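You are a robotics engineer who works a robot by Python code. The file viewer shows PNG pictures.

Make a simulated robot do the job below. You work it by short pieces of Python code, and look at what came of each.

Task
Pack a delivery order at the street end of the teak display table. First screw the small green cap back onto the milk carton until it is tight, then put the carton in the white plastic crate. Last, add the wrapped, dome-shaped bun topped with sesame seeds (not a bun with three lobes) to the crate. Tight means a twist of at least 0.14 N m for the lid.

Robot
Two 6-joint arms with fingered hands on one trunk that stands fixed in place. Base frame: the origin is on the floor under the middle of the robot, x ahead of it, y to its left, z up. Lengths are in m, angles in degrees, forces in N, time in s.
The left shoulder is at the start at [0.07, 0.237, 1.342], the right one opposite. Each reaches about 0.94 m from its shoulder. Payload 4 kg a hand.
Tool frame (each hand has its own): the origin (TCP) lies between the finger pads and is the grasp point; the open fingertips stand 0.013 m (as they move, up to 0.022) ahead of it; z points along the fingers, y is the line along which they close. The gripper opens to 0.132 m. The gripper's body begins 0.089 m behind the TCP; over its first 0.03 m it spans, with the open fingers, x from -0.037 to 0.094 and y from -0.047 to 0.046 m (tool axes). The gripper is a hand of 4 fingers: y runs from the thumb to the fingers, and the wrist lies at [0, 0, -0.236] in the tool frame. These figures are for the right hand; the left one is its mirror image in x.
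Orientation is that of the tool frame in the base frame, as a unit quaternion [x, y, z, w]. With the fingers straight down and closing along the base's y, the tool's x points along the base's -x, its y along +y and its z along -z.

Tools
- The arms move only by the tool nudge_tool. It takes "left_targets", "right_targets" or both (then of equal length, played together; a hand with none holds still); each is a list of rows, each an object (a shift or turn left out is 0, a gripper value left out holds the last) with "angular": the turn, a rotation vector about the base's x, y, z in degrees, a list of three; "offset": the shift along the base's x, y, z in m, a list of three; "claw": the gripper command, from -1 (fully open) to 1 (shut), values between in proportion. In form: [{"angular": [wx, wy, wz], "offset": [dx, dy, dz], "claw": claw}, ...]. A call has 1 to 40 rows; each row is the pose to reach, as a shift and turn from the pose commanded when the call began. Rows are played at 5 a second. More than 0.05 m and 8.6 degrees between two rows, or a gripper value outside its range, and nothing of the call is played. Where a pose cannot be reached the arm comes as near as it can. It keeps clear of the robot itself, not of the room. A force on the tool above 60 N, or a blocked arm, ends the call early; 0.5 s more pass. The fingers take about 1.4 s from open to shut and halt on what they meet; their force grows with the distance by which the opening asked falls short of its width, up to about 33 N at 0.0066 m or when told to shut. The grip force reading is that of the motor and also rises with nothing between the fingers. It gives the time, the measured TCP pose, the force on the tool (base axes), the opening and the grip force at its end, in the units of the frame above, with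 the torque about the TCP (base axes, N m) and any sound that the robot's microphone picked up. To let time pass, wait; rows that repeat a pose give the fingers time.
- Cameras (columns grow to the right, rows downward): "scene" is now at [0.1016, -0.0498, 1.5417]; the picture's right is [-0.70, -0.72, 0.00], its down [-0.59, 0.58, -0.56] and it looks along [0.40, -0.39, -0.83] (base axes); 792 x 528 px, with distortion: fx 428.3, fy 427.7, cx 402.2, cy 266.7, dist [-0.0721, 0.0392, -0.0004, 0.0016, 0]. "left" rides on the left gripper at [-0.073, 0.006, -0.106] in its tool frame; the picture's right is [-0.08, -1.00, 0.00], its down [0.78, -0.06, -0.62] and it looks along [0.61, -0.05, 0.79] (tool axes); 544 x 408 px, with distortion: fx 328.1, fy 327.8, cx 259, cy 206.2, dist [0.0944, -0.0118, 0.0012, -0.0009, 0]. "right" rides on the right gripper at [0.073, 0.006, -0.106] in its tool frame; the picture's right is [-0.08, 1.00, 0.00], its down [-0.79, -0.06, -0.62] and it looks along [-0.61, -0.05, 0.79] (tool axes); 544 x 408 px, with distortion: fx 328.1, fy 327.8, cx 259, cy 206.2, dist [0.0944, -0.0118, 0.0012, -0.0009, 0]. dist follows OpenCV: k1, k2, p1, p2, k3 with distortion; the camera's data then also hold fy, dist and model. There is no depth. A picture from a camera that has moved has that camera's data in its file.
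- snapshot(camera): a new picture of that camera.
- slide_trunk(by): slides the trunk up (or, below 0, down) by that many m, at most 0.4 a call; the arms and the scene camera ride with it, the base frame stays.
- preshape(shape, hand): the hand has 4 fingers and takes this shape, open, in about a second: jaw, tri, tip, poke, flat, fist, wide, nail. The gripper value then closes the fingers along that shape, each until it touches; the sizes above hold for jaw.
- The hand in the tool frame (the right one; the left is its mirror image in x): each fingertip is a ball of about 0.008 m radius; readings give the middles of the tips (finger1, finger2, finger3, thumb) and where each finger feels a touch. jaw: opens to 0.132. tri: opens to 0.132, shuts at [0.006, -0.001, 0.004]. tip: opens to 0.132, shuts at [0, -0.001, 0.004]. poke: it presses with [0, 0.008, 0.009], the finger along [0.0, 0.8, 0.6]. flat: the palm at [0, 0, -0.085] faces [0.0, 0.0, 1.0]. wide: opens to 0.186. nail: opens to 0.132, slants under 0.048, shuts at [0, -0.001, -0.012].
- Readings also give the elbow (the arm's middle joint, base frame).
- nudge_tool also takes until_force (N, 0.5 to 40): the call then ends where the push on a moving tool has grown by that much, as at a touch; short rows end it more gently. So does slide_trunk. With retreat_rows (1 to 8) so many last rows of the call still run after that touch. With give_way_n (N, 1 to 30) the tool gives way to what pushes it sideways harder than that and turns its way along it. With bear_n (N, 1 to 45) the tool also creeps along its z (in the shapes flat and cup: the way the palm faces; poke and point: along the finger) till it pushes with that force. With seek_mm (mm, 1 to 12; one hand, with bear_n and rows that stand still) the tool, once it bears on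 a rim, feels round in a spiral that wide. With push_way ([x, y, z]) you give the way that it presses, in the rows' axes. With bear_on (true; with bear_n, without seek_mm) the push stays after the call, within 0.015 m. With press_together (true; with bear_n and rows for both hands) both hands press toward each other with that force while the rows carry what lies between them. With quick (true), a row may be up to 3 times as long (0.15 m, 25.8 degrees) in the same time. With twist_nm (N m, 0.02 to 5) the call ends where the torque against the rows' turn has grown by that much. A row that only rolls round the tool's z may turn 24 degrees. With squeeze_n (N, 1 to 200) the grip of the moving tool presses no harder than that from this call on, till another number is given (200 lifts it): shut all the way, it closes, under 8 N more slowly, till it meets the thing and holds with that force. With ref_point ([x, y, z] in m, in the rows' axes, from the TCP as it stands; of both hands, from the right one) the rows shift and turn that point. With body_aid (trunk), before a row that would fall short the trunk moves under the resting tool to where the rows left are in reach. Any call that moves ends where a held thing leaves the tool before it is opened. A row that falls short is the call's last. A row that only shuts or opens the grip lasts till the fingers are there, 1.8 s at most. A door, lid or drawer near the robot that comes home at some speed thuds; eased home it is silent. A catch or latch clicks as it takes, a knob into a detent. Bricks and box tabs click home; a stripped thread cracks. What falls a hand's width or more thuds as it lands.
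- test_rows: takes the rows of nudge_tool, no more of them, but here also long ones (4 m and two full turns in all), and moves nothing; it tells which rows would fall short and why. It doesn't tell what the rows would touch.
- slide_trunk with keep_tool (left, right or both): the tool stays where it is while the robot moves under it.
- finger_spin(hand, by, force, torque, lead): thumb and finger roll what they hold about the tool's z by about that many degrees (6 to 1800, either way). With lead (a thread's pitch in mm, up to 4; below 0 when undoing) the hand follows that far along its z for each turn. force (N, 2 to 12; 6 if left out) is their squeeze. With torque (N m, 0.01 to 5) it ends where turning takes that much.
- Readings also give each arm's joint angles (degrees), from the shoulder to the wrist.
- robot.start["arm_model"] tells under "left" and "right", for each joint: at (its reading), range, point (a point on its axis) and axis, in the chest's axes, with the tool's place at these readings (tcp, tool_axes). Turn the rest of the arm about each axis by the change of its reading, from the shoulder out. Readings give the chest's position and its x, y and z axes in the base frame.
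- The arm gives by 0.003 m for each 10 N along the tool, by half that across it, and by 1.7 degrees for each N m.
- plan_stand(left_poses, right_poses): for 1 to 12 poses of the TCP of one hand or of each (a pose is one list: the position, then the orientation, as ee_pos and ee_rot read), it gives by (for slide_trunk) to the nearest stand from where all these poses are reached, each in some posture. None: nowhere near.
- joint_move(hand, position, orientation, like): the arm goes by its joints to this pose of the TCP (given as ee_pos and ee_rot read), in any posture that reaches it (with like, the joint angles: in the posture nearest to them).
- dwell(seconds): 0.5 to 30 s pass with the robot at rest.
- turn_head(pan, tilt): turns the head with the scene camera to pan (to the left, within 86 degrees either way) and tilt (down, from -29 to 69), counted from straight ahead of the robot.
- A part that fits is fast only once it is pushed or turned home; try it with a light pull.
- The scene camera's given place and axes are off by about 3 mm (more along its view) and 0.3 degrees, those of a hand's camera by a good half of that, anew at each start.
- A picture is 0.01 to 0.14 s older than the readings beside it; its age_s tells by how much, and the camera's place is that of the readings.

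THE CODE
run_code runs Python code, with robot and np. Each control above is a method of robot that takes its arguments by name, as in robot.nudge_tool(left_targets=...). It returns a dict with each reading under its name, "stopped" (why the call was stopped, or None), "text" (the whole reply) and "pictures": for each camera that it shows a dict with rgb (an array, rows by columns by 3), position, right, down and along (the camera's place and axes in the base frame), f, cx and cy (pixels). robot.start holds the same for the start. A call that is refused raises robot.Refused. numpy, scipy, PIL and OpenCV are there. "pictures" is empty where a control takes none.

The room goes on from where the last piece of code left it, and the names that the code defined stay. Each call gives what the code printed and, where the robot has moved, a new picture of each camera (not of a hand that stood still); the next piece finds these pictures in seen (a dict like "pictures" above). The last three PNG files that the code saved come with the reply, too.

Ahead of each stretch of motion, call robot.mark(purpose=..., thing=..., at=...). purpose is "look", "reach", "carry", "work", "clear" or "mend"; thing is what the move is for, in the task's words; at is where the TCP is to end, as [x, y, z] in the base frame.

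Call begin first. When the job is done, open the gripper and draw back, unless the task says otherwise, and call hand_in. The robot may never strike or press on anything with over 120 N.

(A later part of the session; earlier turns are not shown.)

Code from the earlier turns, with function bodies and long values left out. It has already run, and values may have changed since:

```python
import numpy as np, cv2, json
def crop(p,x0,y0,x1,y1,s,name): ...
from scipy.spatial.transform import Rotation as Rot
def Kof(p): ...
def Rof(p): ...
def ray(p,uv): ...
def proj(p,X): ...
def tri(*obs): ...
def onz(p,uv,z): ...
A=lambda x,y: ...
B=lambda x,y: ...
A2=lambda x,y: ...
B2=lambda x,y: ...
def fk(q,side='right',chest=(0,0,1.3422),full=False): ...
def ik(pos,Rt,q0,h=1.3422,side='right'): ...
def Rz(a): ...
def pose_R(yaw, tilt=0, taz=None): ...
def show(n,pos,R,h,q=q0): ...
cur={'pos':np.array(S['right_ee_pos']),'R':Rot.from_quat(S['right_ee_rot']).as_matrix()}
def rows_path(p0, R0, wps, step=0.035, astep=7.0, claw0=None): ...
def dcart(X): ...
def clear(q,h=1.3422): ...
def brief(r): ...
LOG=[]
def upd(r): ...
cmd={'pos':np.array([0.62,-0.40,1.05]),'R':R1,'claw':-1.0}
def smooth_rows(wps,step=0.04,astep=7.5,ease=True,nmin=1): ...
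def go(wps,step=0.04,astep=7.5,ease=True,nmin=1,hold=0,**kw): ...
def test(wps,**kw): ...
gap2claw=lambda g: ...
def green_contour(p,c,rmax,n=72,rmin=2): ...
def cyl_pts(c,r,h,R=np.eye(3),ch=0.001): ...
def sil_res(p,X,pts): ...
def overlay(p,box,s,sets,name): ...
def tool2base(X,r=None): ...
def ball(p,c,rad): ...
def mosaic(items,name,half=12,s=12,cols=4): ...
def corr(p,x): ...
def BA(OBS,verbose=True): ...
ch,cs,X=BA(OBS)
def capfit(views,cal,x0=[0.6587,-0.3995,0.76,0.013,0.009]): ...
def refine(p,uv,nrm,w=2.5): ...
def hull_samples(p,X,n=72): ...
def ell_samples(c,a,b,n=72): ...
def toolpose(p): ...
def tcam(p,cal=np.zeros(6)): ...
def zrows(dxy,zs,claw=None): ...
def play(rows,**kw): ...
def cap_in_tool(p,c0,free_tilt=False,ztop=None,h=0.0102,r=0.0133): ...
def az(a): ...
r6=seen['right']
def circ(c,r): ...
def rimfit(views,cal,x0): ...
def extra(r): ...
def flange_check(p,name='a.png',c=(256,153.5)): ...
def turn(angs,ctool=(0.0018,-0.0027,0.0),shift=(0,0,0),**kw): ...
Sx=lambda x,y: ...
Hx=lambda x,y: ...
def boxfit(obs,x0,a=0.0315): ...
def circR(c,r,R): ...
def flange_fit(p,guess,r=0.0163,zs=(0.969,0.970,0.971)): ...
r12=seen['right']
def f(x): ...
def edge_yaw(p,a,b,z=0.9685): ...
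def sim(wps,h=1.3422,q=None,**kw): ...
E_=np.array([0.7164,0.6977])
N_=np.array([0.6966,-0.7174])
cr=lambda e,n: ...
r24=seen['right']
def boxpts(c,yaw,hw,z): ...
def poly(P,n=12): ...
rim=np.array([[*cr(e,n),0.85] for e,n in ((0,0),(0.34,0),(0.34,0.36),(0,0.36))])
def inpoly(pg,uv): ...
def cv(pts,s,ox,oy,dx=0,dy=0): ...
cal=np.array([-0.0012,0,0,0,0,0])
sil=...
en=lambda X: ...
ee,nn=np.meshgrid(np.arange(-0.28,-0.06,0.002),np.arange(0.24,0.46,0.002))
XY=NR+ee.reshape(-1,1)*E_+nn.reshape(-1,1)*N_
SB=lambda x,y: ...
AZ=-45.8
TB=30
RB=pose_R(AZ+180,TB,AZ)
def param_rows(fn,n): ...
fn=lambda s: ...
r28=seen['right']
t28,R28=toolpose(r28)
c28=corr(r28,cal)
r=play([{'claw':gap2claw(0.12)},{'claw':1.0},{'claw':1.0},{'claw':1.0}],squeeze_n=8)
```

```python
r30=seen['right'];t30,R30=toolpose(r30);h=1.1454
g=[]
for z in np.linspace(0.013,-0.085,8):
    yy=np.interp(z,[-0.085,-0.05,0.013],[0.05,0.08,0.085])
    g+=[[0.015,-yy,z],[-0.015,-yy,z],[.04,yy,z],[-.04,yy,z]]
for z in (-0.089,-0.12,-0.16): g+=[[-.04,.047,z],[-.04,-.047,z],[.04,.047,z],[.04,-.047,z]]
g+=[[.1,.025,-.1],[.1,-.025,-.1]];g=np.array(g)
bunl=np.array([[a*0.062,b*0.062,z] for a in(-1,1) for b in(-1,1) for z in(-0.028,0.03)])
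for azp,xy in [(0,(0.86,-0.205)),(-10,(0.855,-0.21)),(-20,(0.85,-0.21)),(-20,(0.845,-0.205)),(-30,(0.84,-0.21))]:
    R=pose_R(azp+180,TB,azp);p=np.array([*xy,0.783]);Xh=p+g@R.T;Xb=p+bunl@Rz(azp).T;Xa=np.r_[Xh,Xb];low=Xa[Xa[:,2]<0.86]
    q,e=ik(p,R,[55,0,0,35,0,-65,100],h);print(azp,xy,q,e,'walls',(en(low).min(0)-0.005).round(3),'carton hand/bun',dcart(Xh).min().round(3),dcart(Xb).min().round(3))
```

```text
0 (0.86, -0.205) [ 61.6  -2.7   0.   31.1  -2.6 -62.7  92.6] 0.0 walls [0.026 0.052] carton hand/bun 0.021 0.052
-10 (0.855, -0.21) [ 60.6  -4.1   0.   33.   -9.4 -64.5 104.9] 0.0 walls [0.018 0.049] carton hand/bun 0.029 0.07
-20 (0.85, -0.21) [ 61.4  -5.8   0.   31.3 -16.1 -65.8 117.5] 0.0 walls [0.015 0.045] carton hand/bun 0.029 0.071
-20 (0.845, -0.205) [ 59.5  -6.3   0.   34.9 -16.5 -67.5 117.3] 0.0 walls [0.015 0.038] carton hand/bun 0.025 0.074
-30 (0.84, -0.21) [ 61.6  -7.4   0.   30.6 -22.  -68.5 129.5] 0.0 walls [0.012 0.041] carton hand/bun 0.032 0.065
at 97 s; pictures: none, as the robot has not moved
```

```python
robot.mark(purpose='carry',thing='wrapped sesame bun',at=[0.853,-0.205,0.785])
cmd['pos'],cmd['R']=t30.copy(),RB
RP=pose_R(-15+180,TB,-15)
w3=[([t30[0]-0.001,t30[1]+0.002,0.83],RB),([0.785,-0.535,0.895],pose_R(-44+180,TB,-44)),([0.815,-0.38,0.915],pose_R(-30+180,TB,-30)),([0.85,-0.235,0.908],pose_R(-17+180,TB,-17)),([0.853,-0.205,0.885],RP)]
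rows,_=smooth_rows(w3,step=0.033)
for w in rows:
    p=cmd['pos']+w['offset'];R=Rot.from_rotvec(np.radians(w['angular'])).as_matrix()@cmd['R'];Xa=np.r_[p+g@R.T,p+bunl@(R@RB.T@Rz(AZ)).T]
    ev=en(Xa)[:,0];near=(ev>-0.02)&(ev<0.02)|((ev.min()<0)&(ev.max()>0));print(p.round(3),ev.min().round(3),ev.max().round(3),Xa[:,2].min().round(3),dcart(Xa).min().round(3))
tt=robot.test_rows(right_targets=rows)['text'];print(tt)
if tt.startswith('every'): r=go(w3,step=0.033);extra(r)
```

```text
[ 0.779 -0.558  0.799] -0.262 -0.092 0.768 0.373
[ 0.778 -0.557  0.829] -0.261 -0.091 0.798 0.372
[ 0.78  -0.551  0.864] -0.256 -0.085 0.833 0.367
[ 0.784 -0.538  0.892] -0.245 -0.074 0.861 0.355
[ 0.788 -0.521  0.9  ] -0.231 -0.058 0.869 0.342
[ 0.793 -0.495  0.906] -0.209 -0.035 0.875 0.317
[ 0.799 -0.462  0.911] -0.183 -0.008 0.879 0.283
[ 0.806 -0.426  0.913] -0.156 0.022 0.882 0.247
[ 0.812 -0.392  0.915] -0.129 0.05 0.884 0.213
[ 0.819 -0.362  0.915] -0.104 0.077 0.884 0.182
[ 0.827 -0.33   0.914] -0.078 0.104 0.883 0.151
[ 0.836 -0.299  0.913] -0.051 0.131 0.882 0.119
[ 0.844 -0.269  0.911] -0.025 0.157 0.88 0.088
[ 0.849 -0.241  0.909] -0.002 0.179 0.877 0.059
[ 0.852 -0.216  0.896] 0.017 0.2 0.864 0.034
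[ 0.853 -0.205  0.885] 0.024 0.208 0.854 0.023
every row is in reach
right fingertips at the last pose, as now bent (base frame): [[0.858, -0.275, 0.892], [0.838, -0.271, 0.88], [0.819, -0.266, 0.869], [0.871, -0.143, 0.881]]
stopped None
clock 100.6
right_ee_pos [0.8528, -0.207, 0.8839]
right_ee_rot [0.957, -0.125, 0.258, 0.037]
right_force [0.7, -0.1, -0.6]
right_torque [0.04, -0.01, 0.02]
right_finger_gap 0.1164
right_grip_force 8.3
right_fingertips [[0.023, 0.0655, 0.0062], [-0.0008, 0.0648, 0.0063], [-0.0232, 0.0654, 0.0062], [0.0001, -0.0662, 0.0036]]
right_joint angles [63.6, -5.7, 0.0, 43.8, -12.6, -79.0, 108.6]
chest position [0.0008, -0.0004, 1.1454]
['right_touch: [[0.0219, 0.059, 0.0086], [-0.0002, 0.0589, 0.0048], [-0.0236, 0.0591, -0.0182], [-0.0002, -0.0588, -0.0011]]', "right joints allow a turn about the tool's z of: [60.0, -280.0]"]
at 101 s; pictures: scene, right
```

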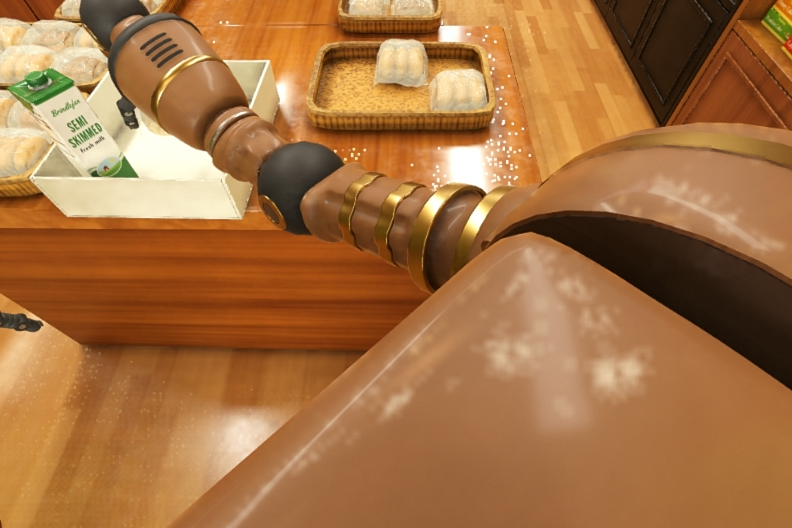

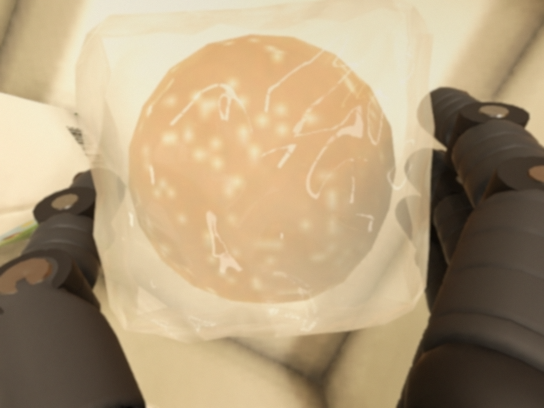

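```python
r=go([([0.853,-0.205,0.80],RP)],step=0.03,nmin=4)
if r['stopped'] is None and abs(r['right_force'][2])<3:
    r=play(zrows((0,0),-np.r_[0.004,0.008,np.arange(0.0105,0.0235,0.002)]),until_force=2.5);extra(r)
```

```text
stopped None
clock 101.6
right_ee_pos [0.8523, -0.2064, 0.7987]
right_ee_rot [0.957, -0.125, 0.258, 0.036]
right_force [0.0, -0.1, -1.1]
right_torque [0.01, -0.01, 0.0]
right_finger_gap 0.1164
right_grip_force 8.2
right_fingertips [[0.023, 0.0655, 0.0062], [-0.0008, 0.0648, 0.0063], [-0.0232, 0.0654, 0.0062], [0.0001, -0.0662, 0.0036]]
right_joint angles [60.3, -5.4, 0.0, 36.2, -13.2, -68.3, 110.7]
chest position [0.0008, -0.0003, 1.1454]
stopped stopped in row 9 (right hand): the force on the tool changed by as much as was asked; the commanded pose now lies on the row's line, as far along as the tool got
clock 103.9
right_ee_pos [0.854, -0.2066, 0.7825]
right_ee_rot [0.957, -0.125, 0.258, 0.037]
right_force [-0.2, -0.6, 0.4]
right_torque [0.0, -0.04, 0.02]
right_finger_gap 0.1157
right_grip_force 8.4
right_fingertips [[0.023, 0.0655, 0.0062], [-0.0008, 0.0648, 0.0063], [-0.0228, 0.0655, 0.0052], [0.0001, -0.0662, 0.0036]]
right_joint angles [60.5, -5.3, 0.0, 33.0, -13.4, -65.3, 111.4]
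chest position [0.0005, -0.0002, 1.1454]
['right_touch: [[0.0218, 0.0594, 0.0087], [-0.0007, 0.0591, 0.006], [-0.0229, 0.0597, 0.0044], [0.0008, -0.0591, -0.0008]]', "right joints allow a turn about the tool's z of: [60.0, -280.0]"]
at 104 s; pictures: scene, right
```

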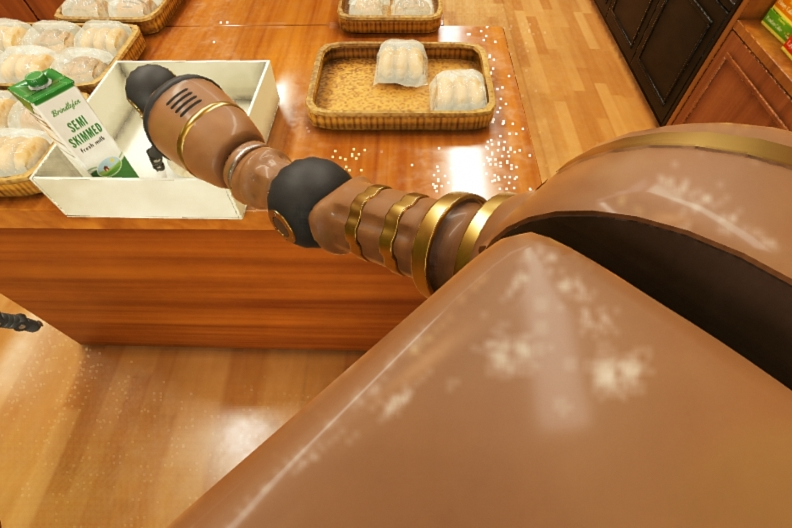

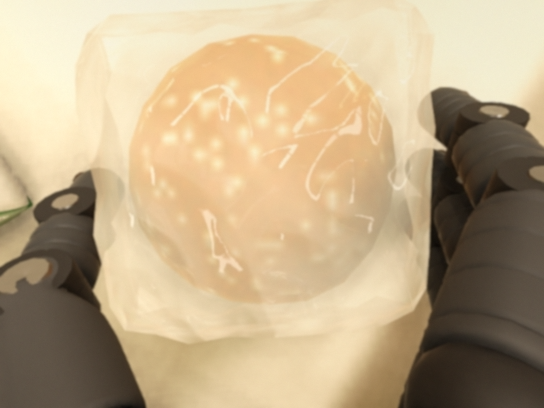

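```python
robot.mark(purpose='clear',thing='wrapped sesame bun',at=[0.74,-0.36,0.98])
r=play([{'offset':[0,0,0.0005],'claw':-1.0},{'offset':[0,0,0.001],'claw':-1.0}])
cmd['R']=RP
w4=[([0.853,-0.207,0.84],RP),([0.845,-0.218,0.90],RP),([0.80,-0.28,0.955],pose_R(-20+180,TB+3,-20)),([0.74,-0.36,0.98],pose_R(-25+180,TB+5,-25))]
rows,_=smooth_rows(w4,step=0.035);tt=robot.test_rows(right_targets=rows)['text'];print(tt)
if tt.startswith('every') and r['right_finger_gap']>0.126: r=go(w4,step=0.035);extra(r)
```

```text
stopped None
clock 105.6
right_ee_pos [0.8534, -0.2062, 0.7836]
right_ee_rot [0.957, -0.125, 0.258, 0.036]
right_force [-0.1, 0.5, 0.3]
right_torque [0.03, 0.01, 0.0]
right_finger_gap 0.1316
right_grip_force 0.1
right_fingertips [[0.0243, 0.0741, 0.0059], [0.0002, 0.0745, 0.0052], [-0.0224, 0.0744, 0.005], [0.0, -0.0751, 0.0034]]
right_joint angles [60.7, -5.4, 0.0, 32.8, -13.4, -65.3, 111.4]
chest position [0.0008, -0.0001, 1.1454]
every row is in reach
right fingertips at the last pose, as now bent (base frame): [[0.727, -0.436, 0.99], [0.71, -0.428, 0.977], [0.693, -0.42, 0.963], [0.772, -0.292, 0.977]]
stopped None
clock 108.2
right_ee_pos [0.7401, -0.3579, 0.9771]
right_ee_rot [0.931, -0.204, 0.295, 0.068]
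right_force [0.0, -0.6, 0.4]
right_torque [0.03, 0.01, -0.03]
right_finger_gap 0.1316
right_grip_force 0.1
right_fingertips [[0.0243, 0.0741, 0.0059], [0.0002, 0.0745, 0.0052], [-0.0224, 0.0744, 0.005], [0.0, -0.0751, 0.0034]]
right_joint angles [49.9, 9.0, 0.0, 87.4, -5.8, -104.3, 106.3]
chest position [0.0006, 0.0001, 1.1454]
["right joints allow a turn about the tool's z of: [60.0, -270.0]"]
at 108 s; pictures: scene, right
```

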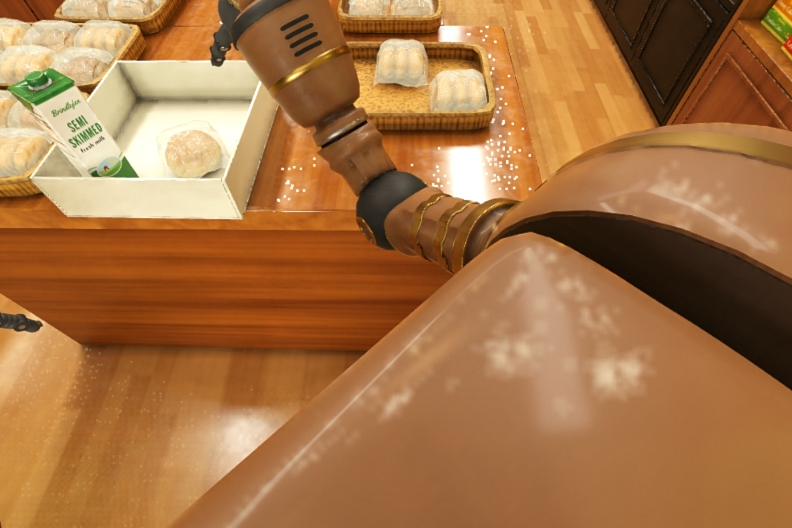

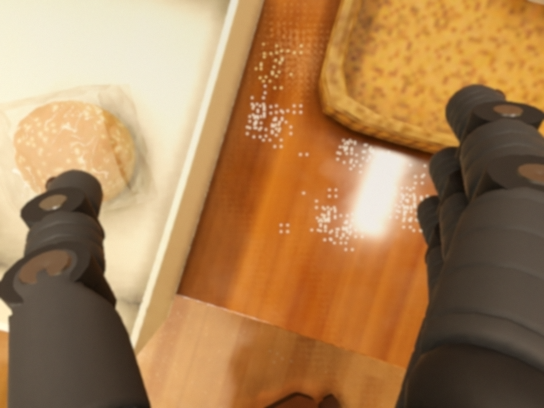

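```python
sf=seen['scene'];sfc=corr(sf,cs)
overlay(sf,(0,40,290,230),4,[(proj(sfc,poly(boxpts([0.902,-0.06],12,0.033,0.975))),(255,0,0)),(proj(sfc,poly(boxpts([0.902,-0.06],12,0.033,0.756))),(0,0,255)),(proj(sfc,poly(rim,30)),(0,200,255))],'a.png')
print([x for l in LOG for x in l['text'].split('\n') if not x.startswith(('left','right','clock','trunk','chest','head','stopped'))])
```

```text
[]
at 108 s; pictures: a.png
```

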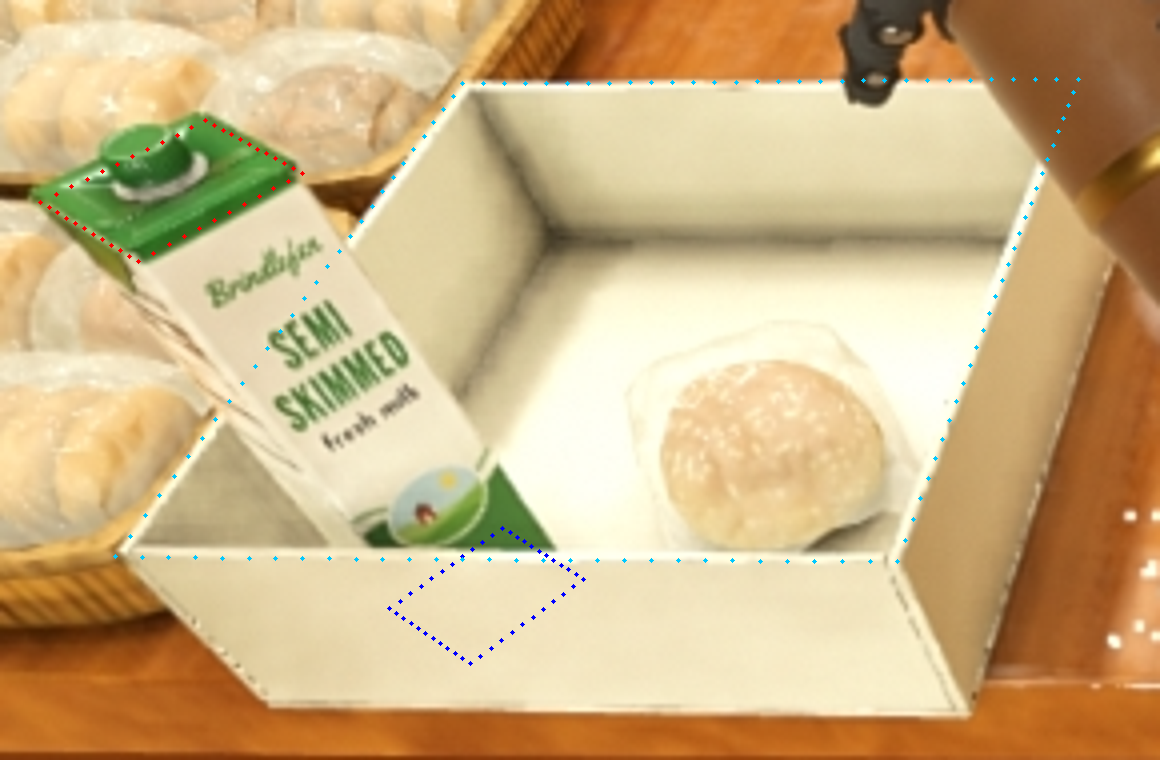

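Request:
hand_in()

```text
Handed in.
```

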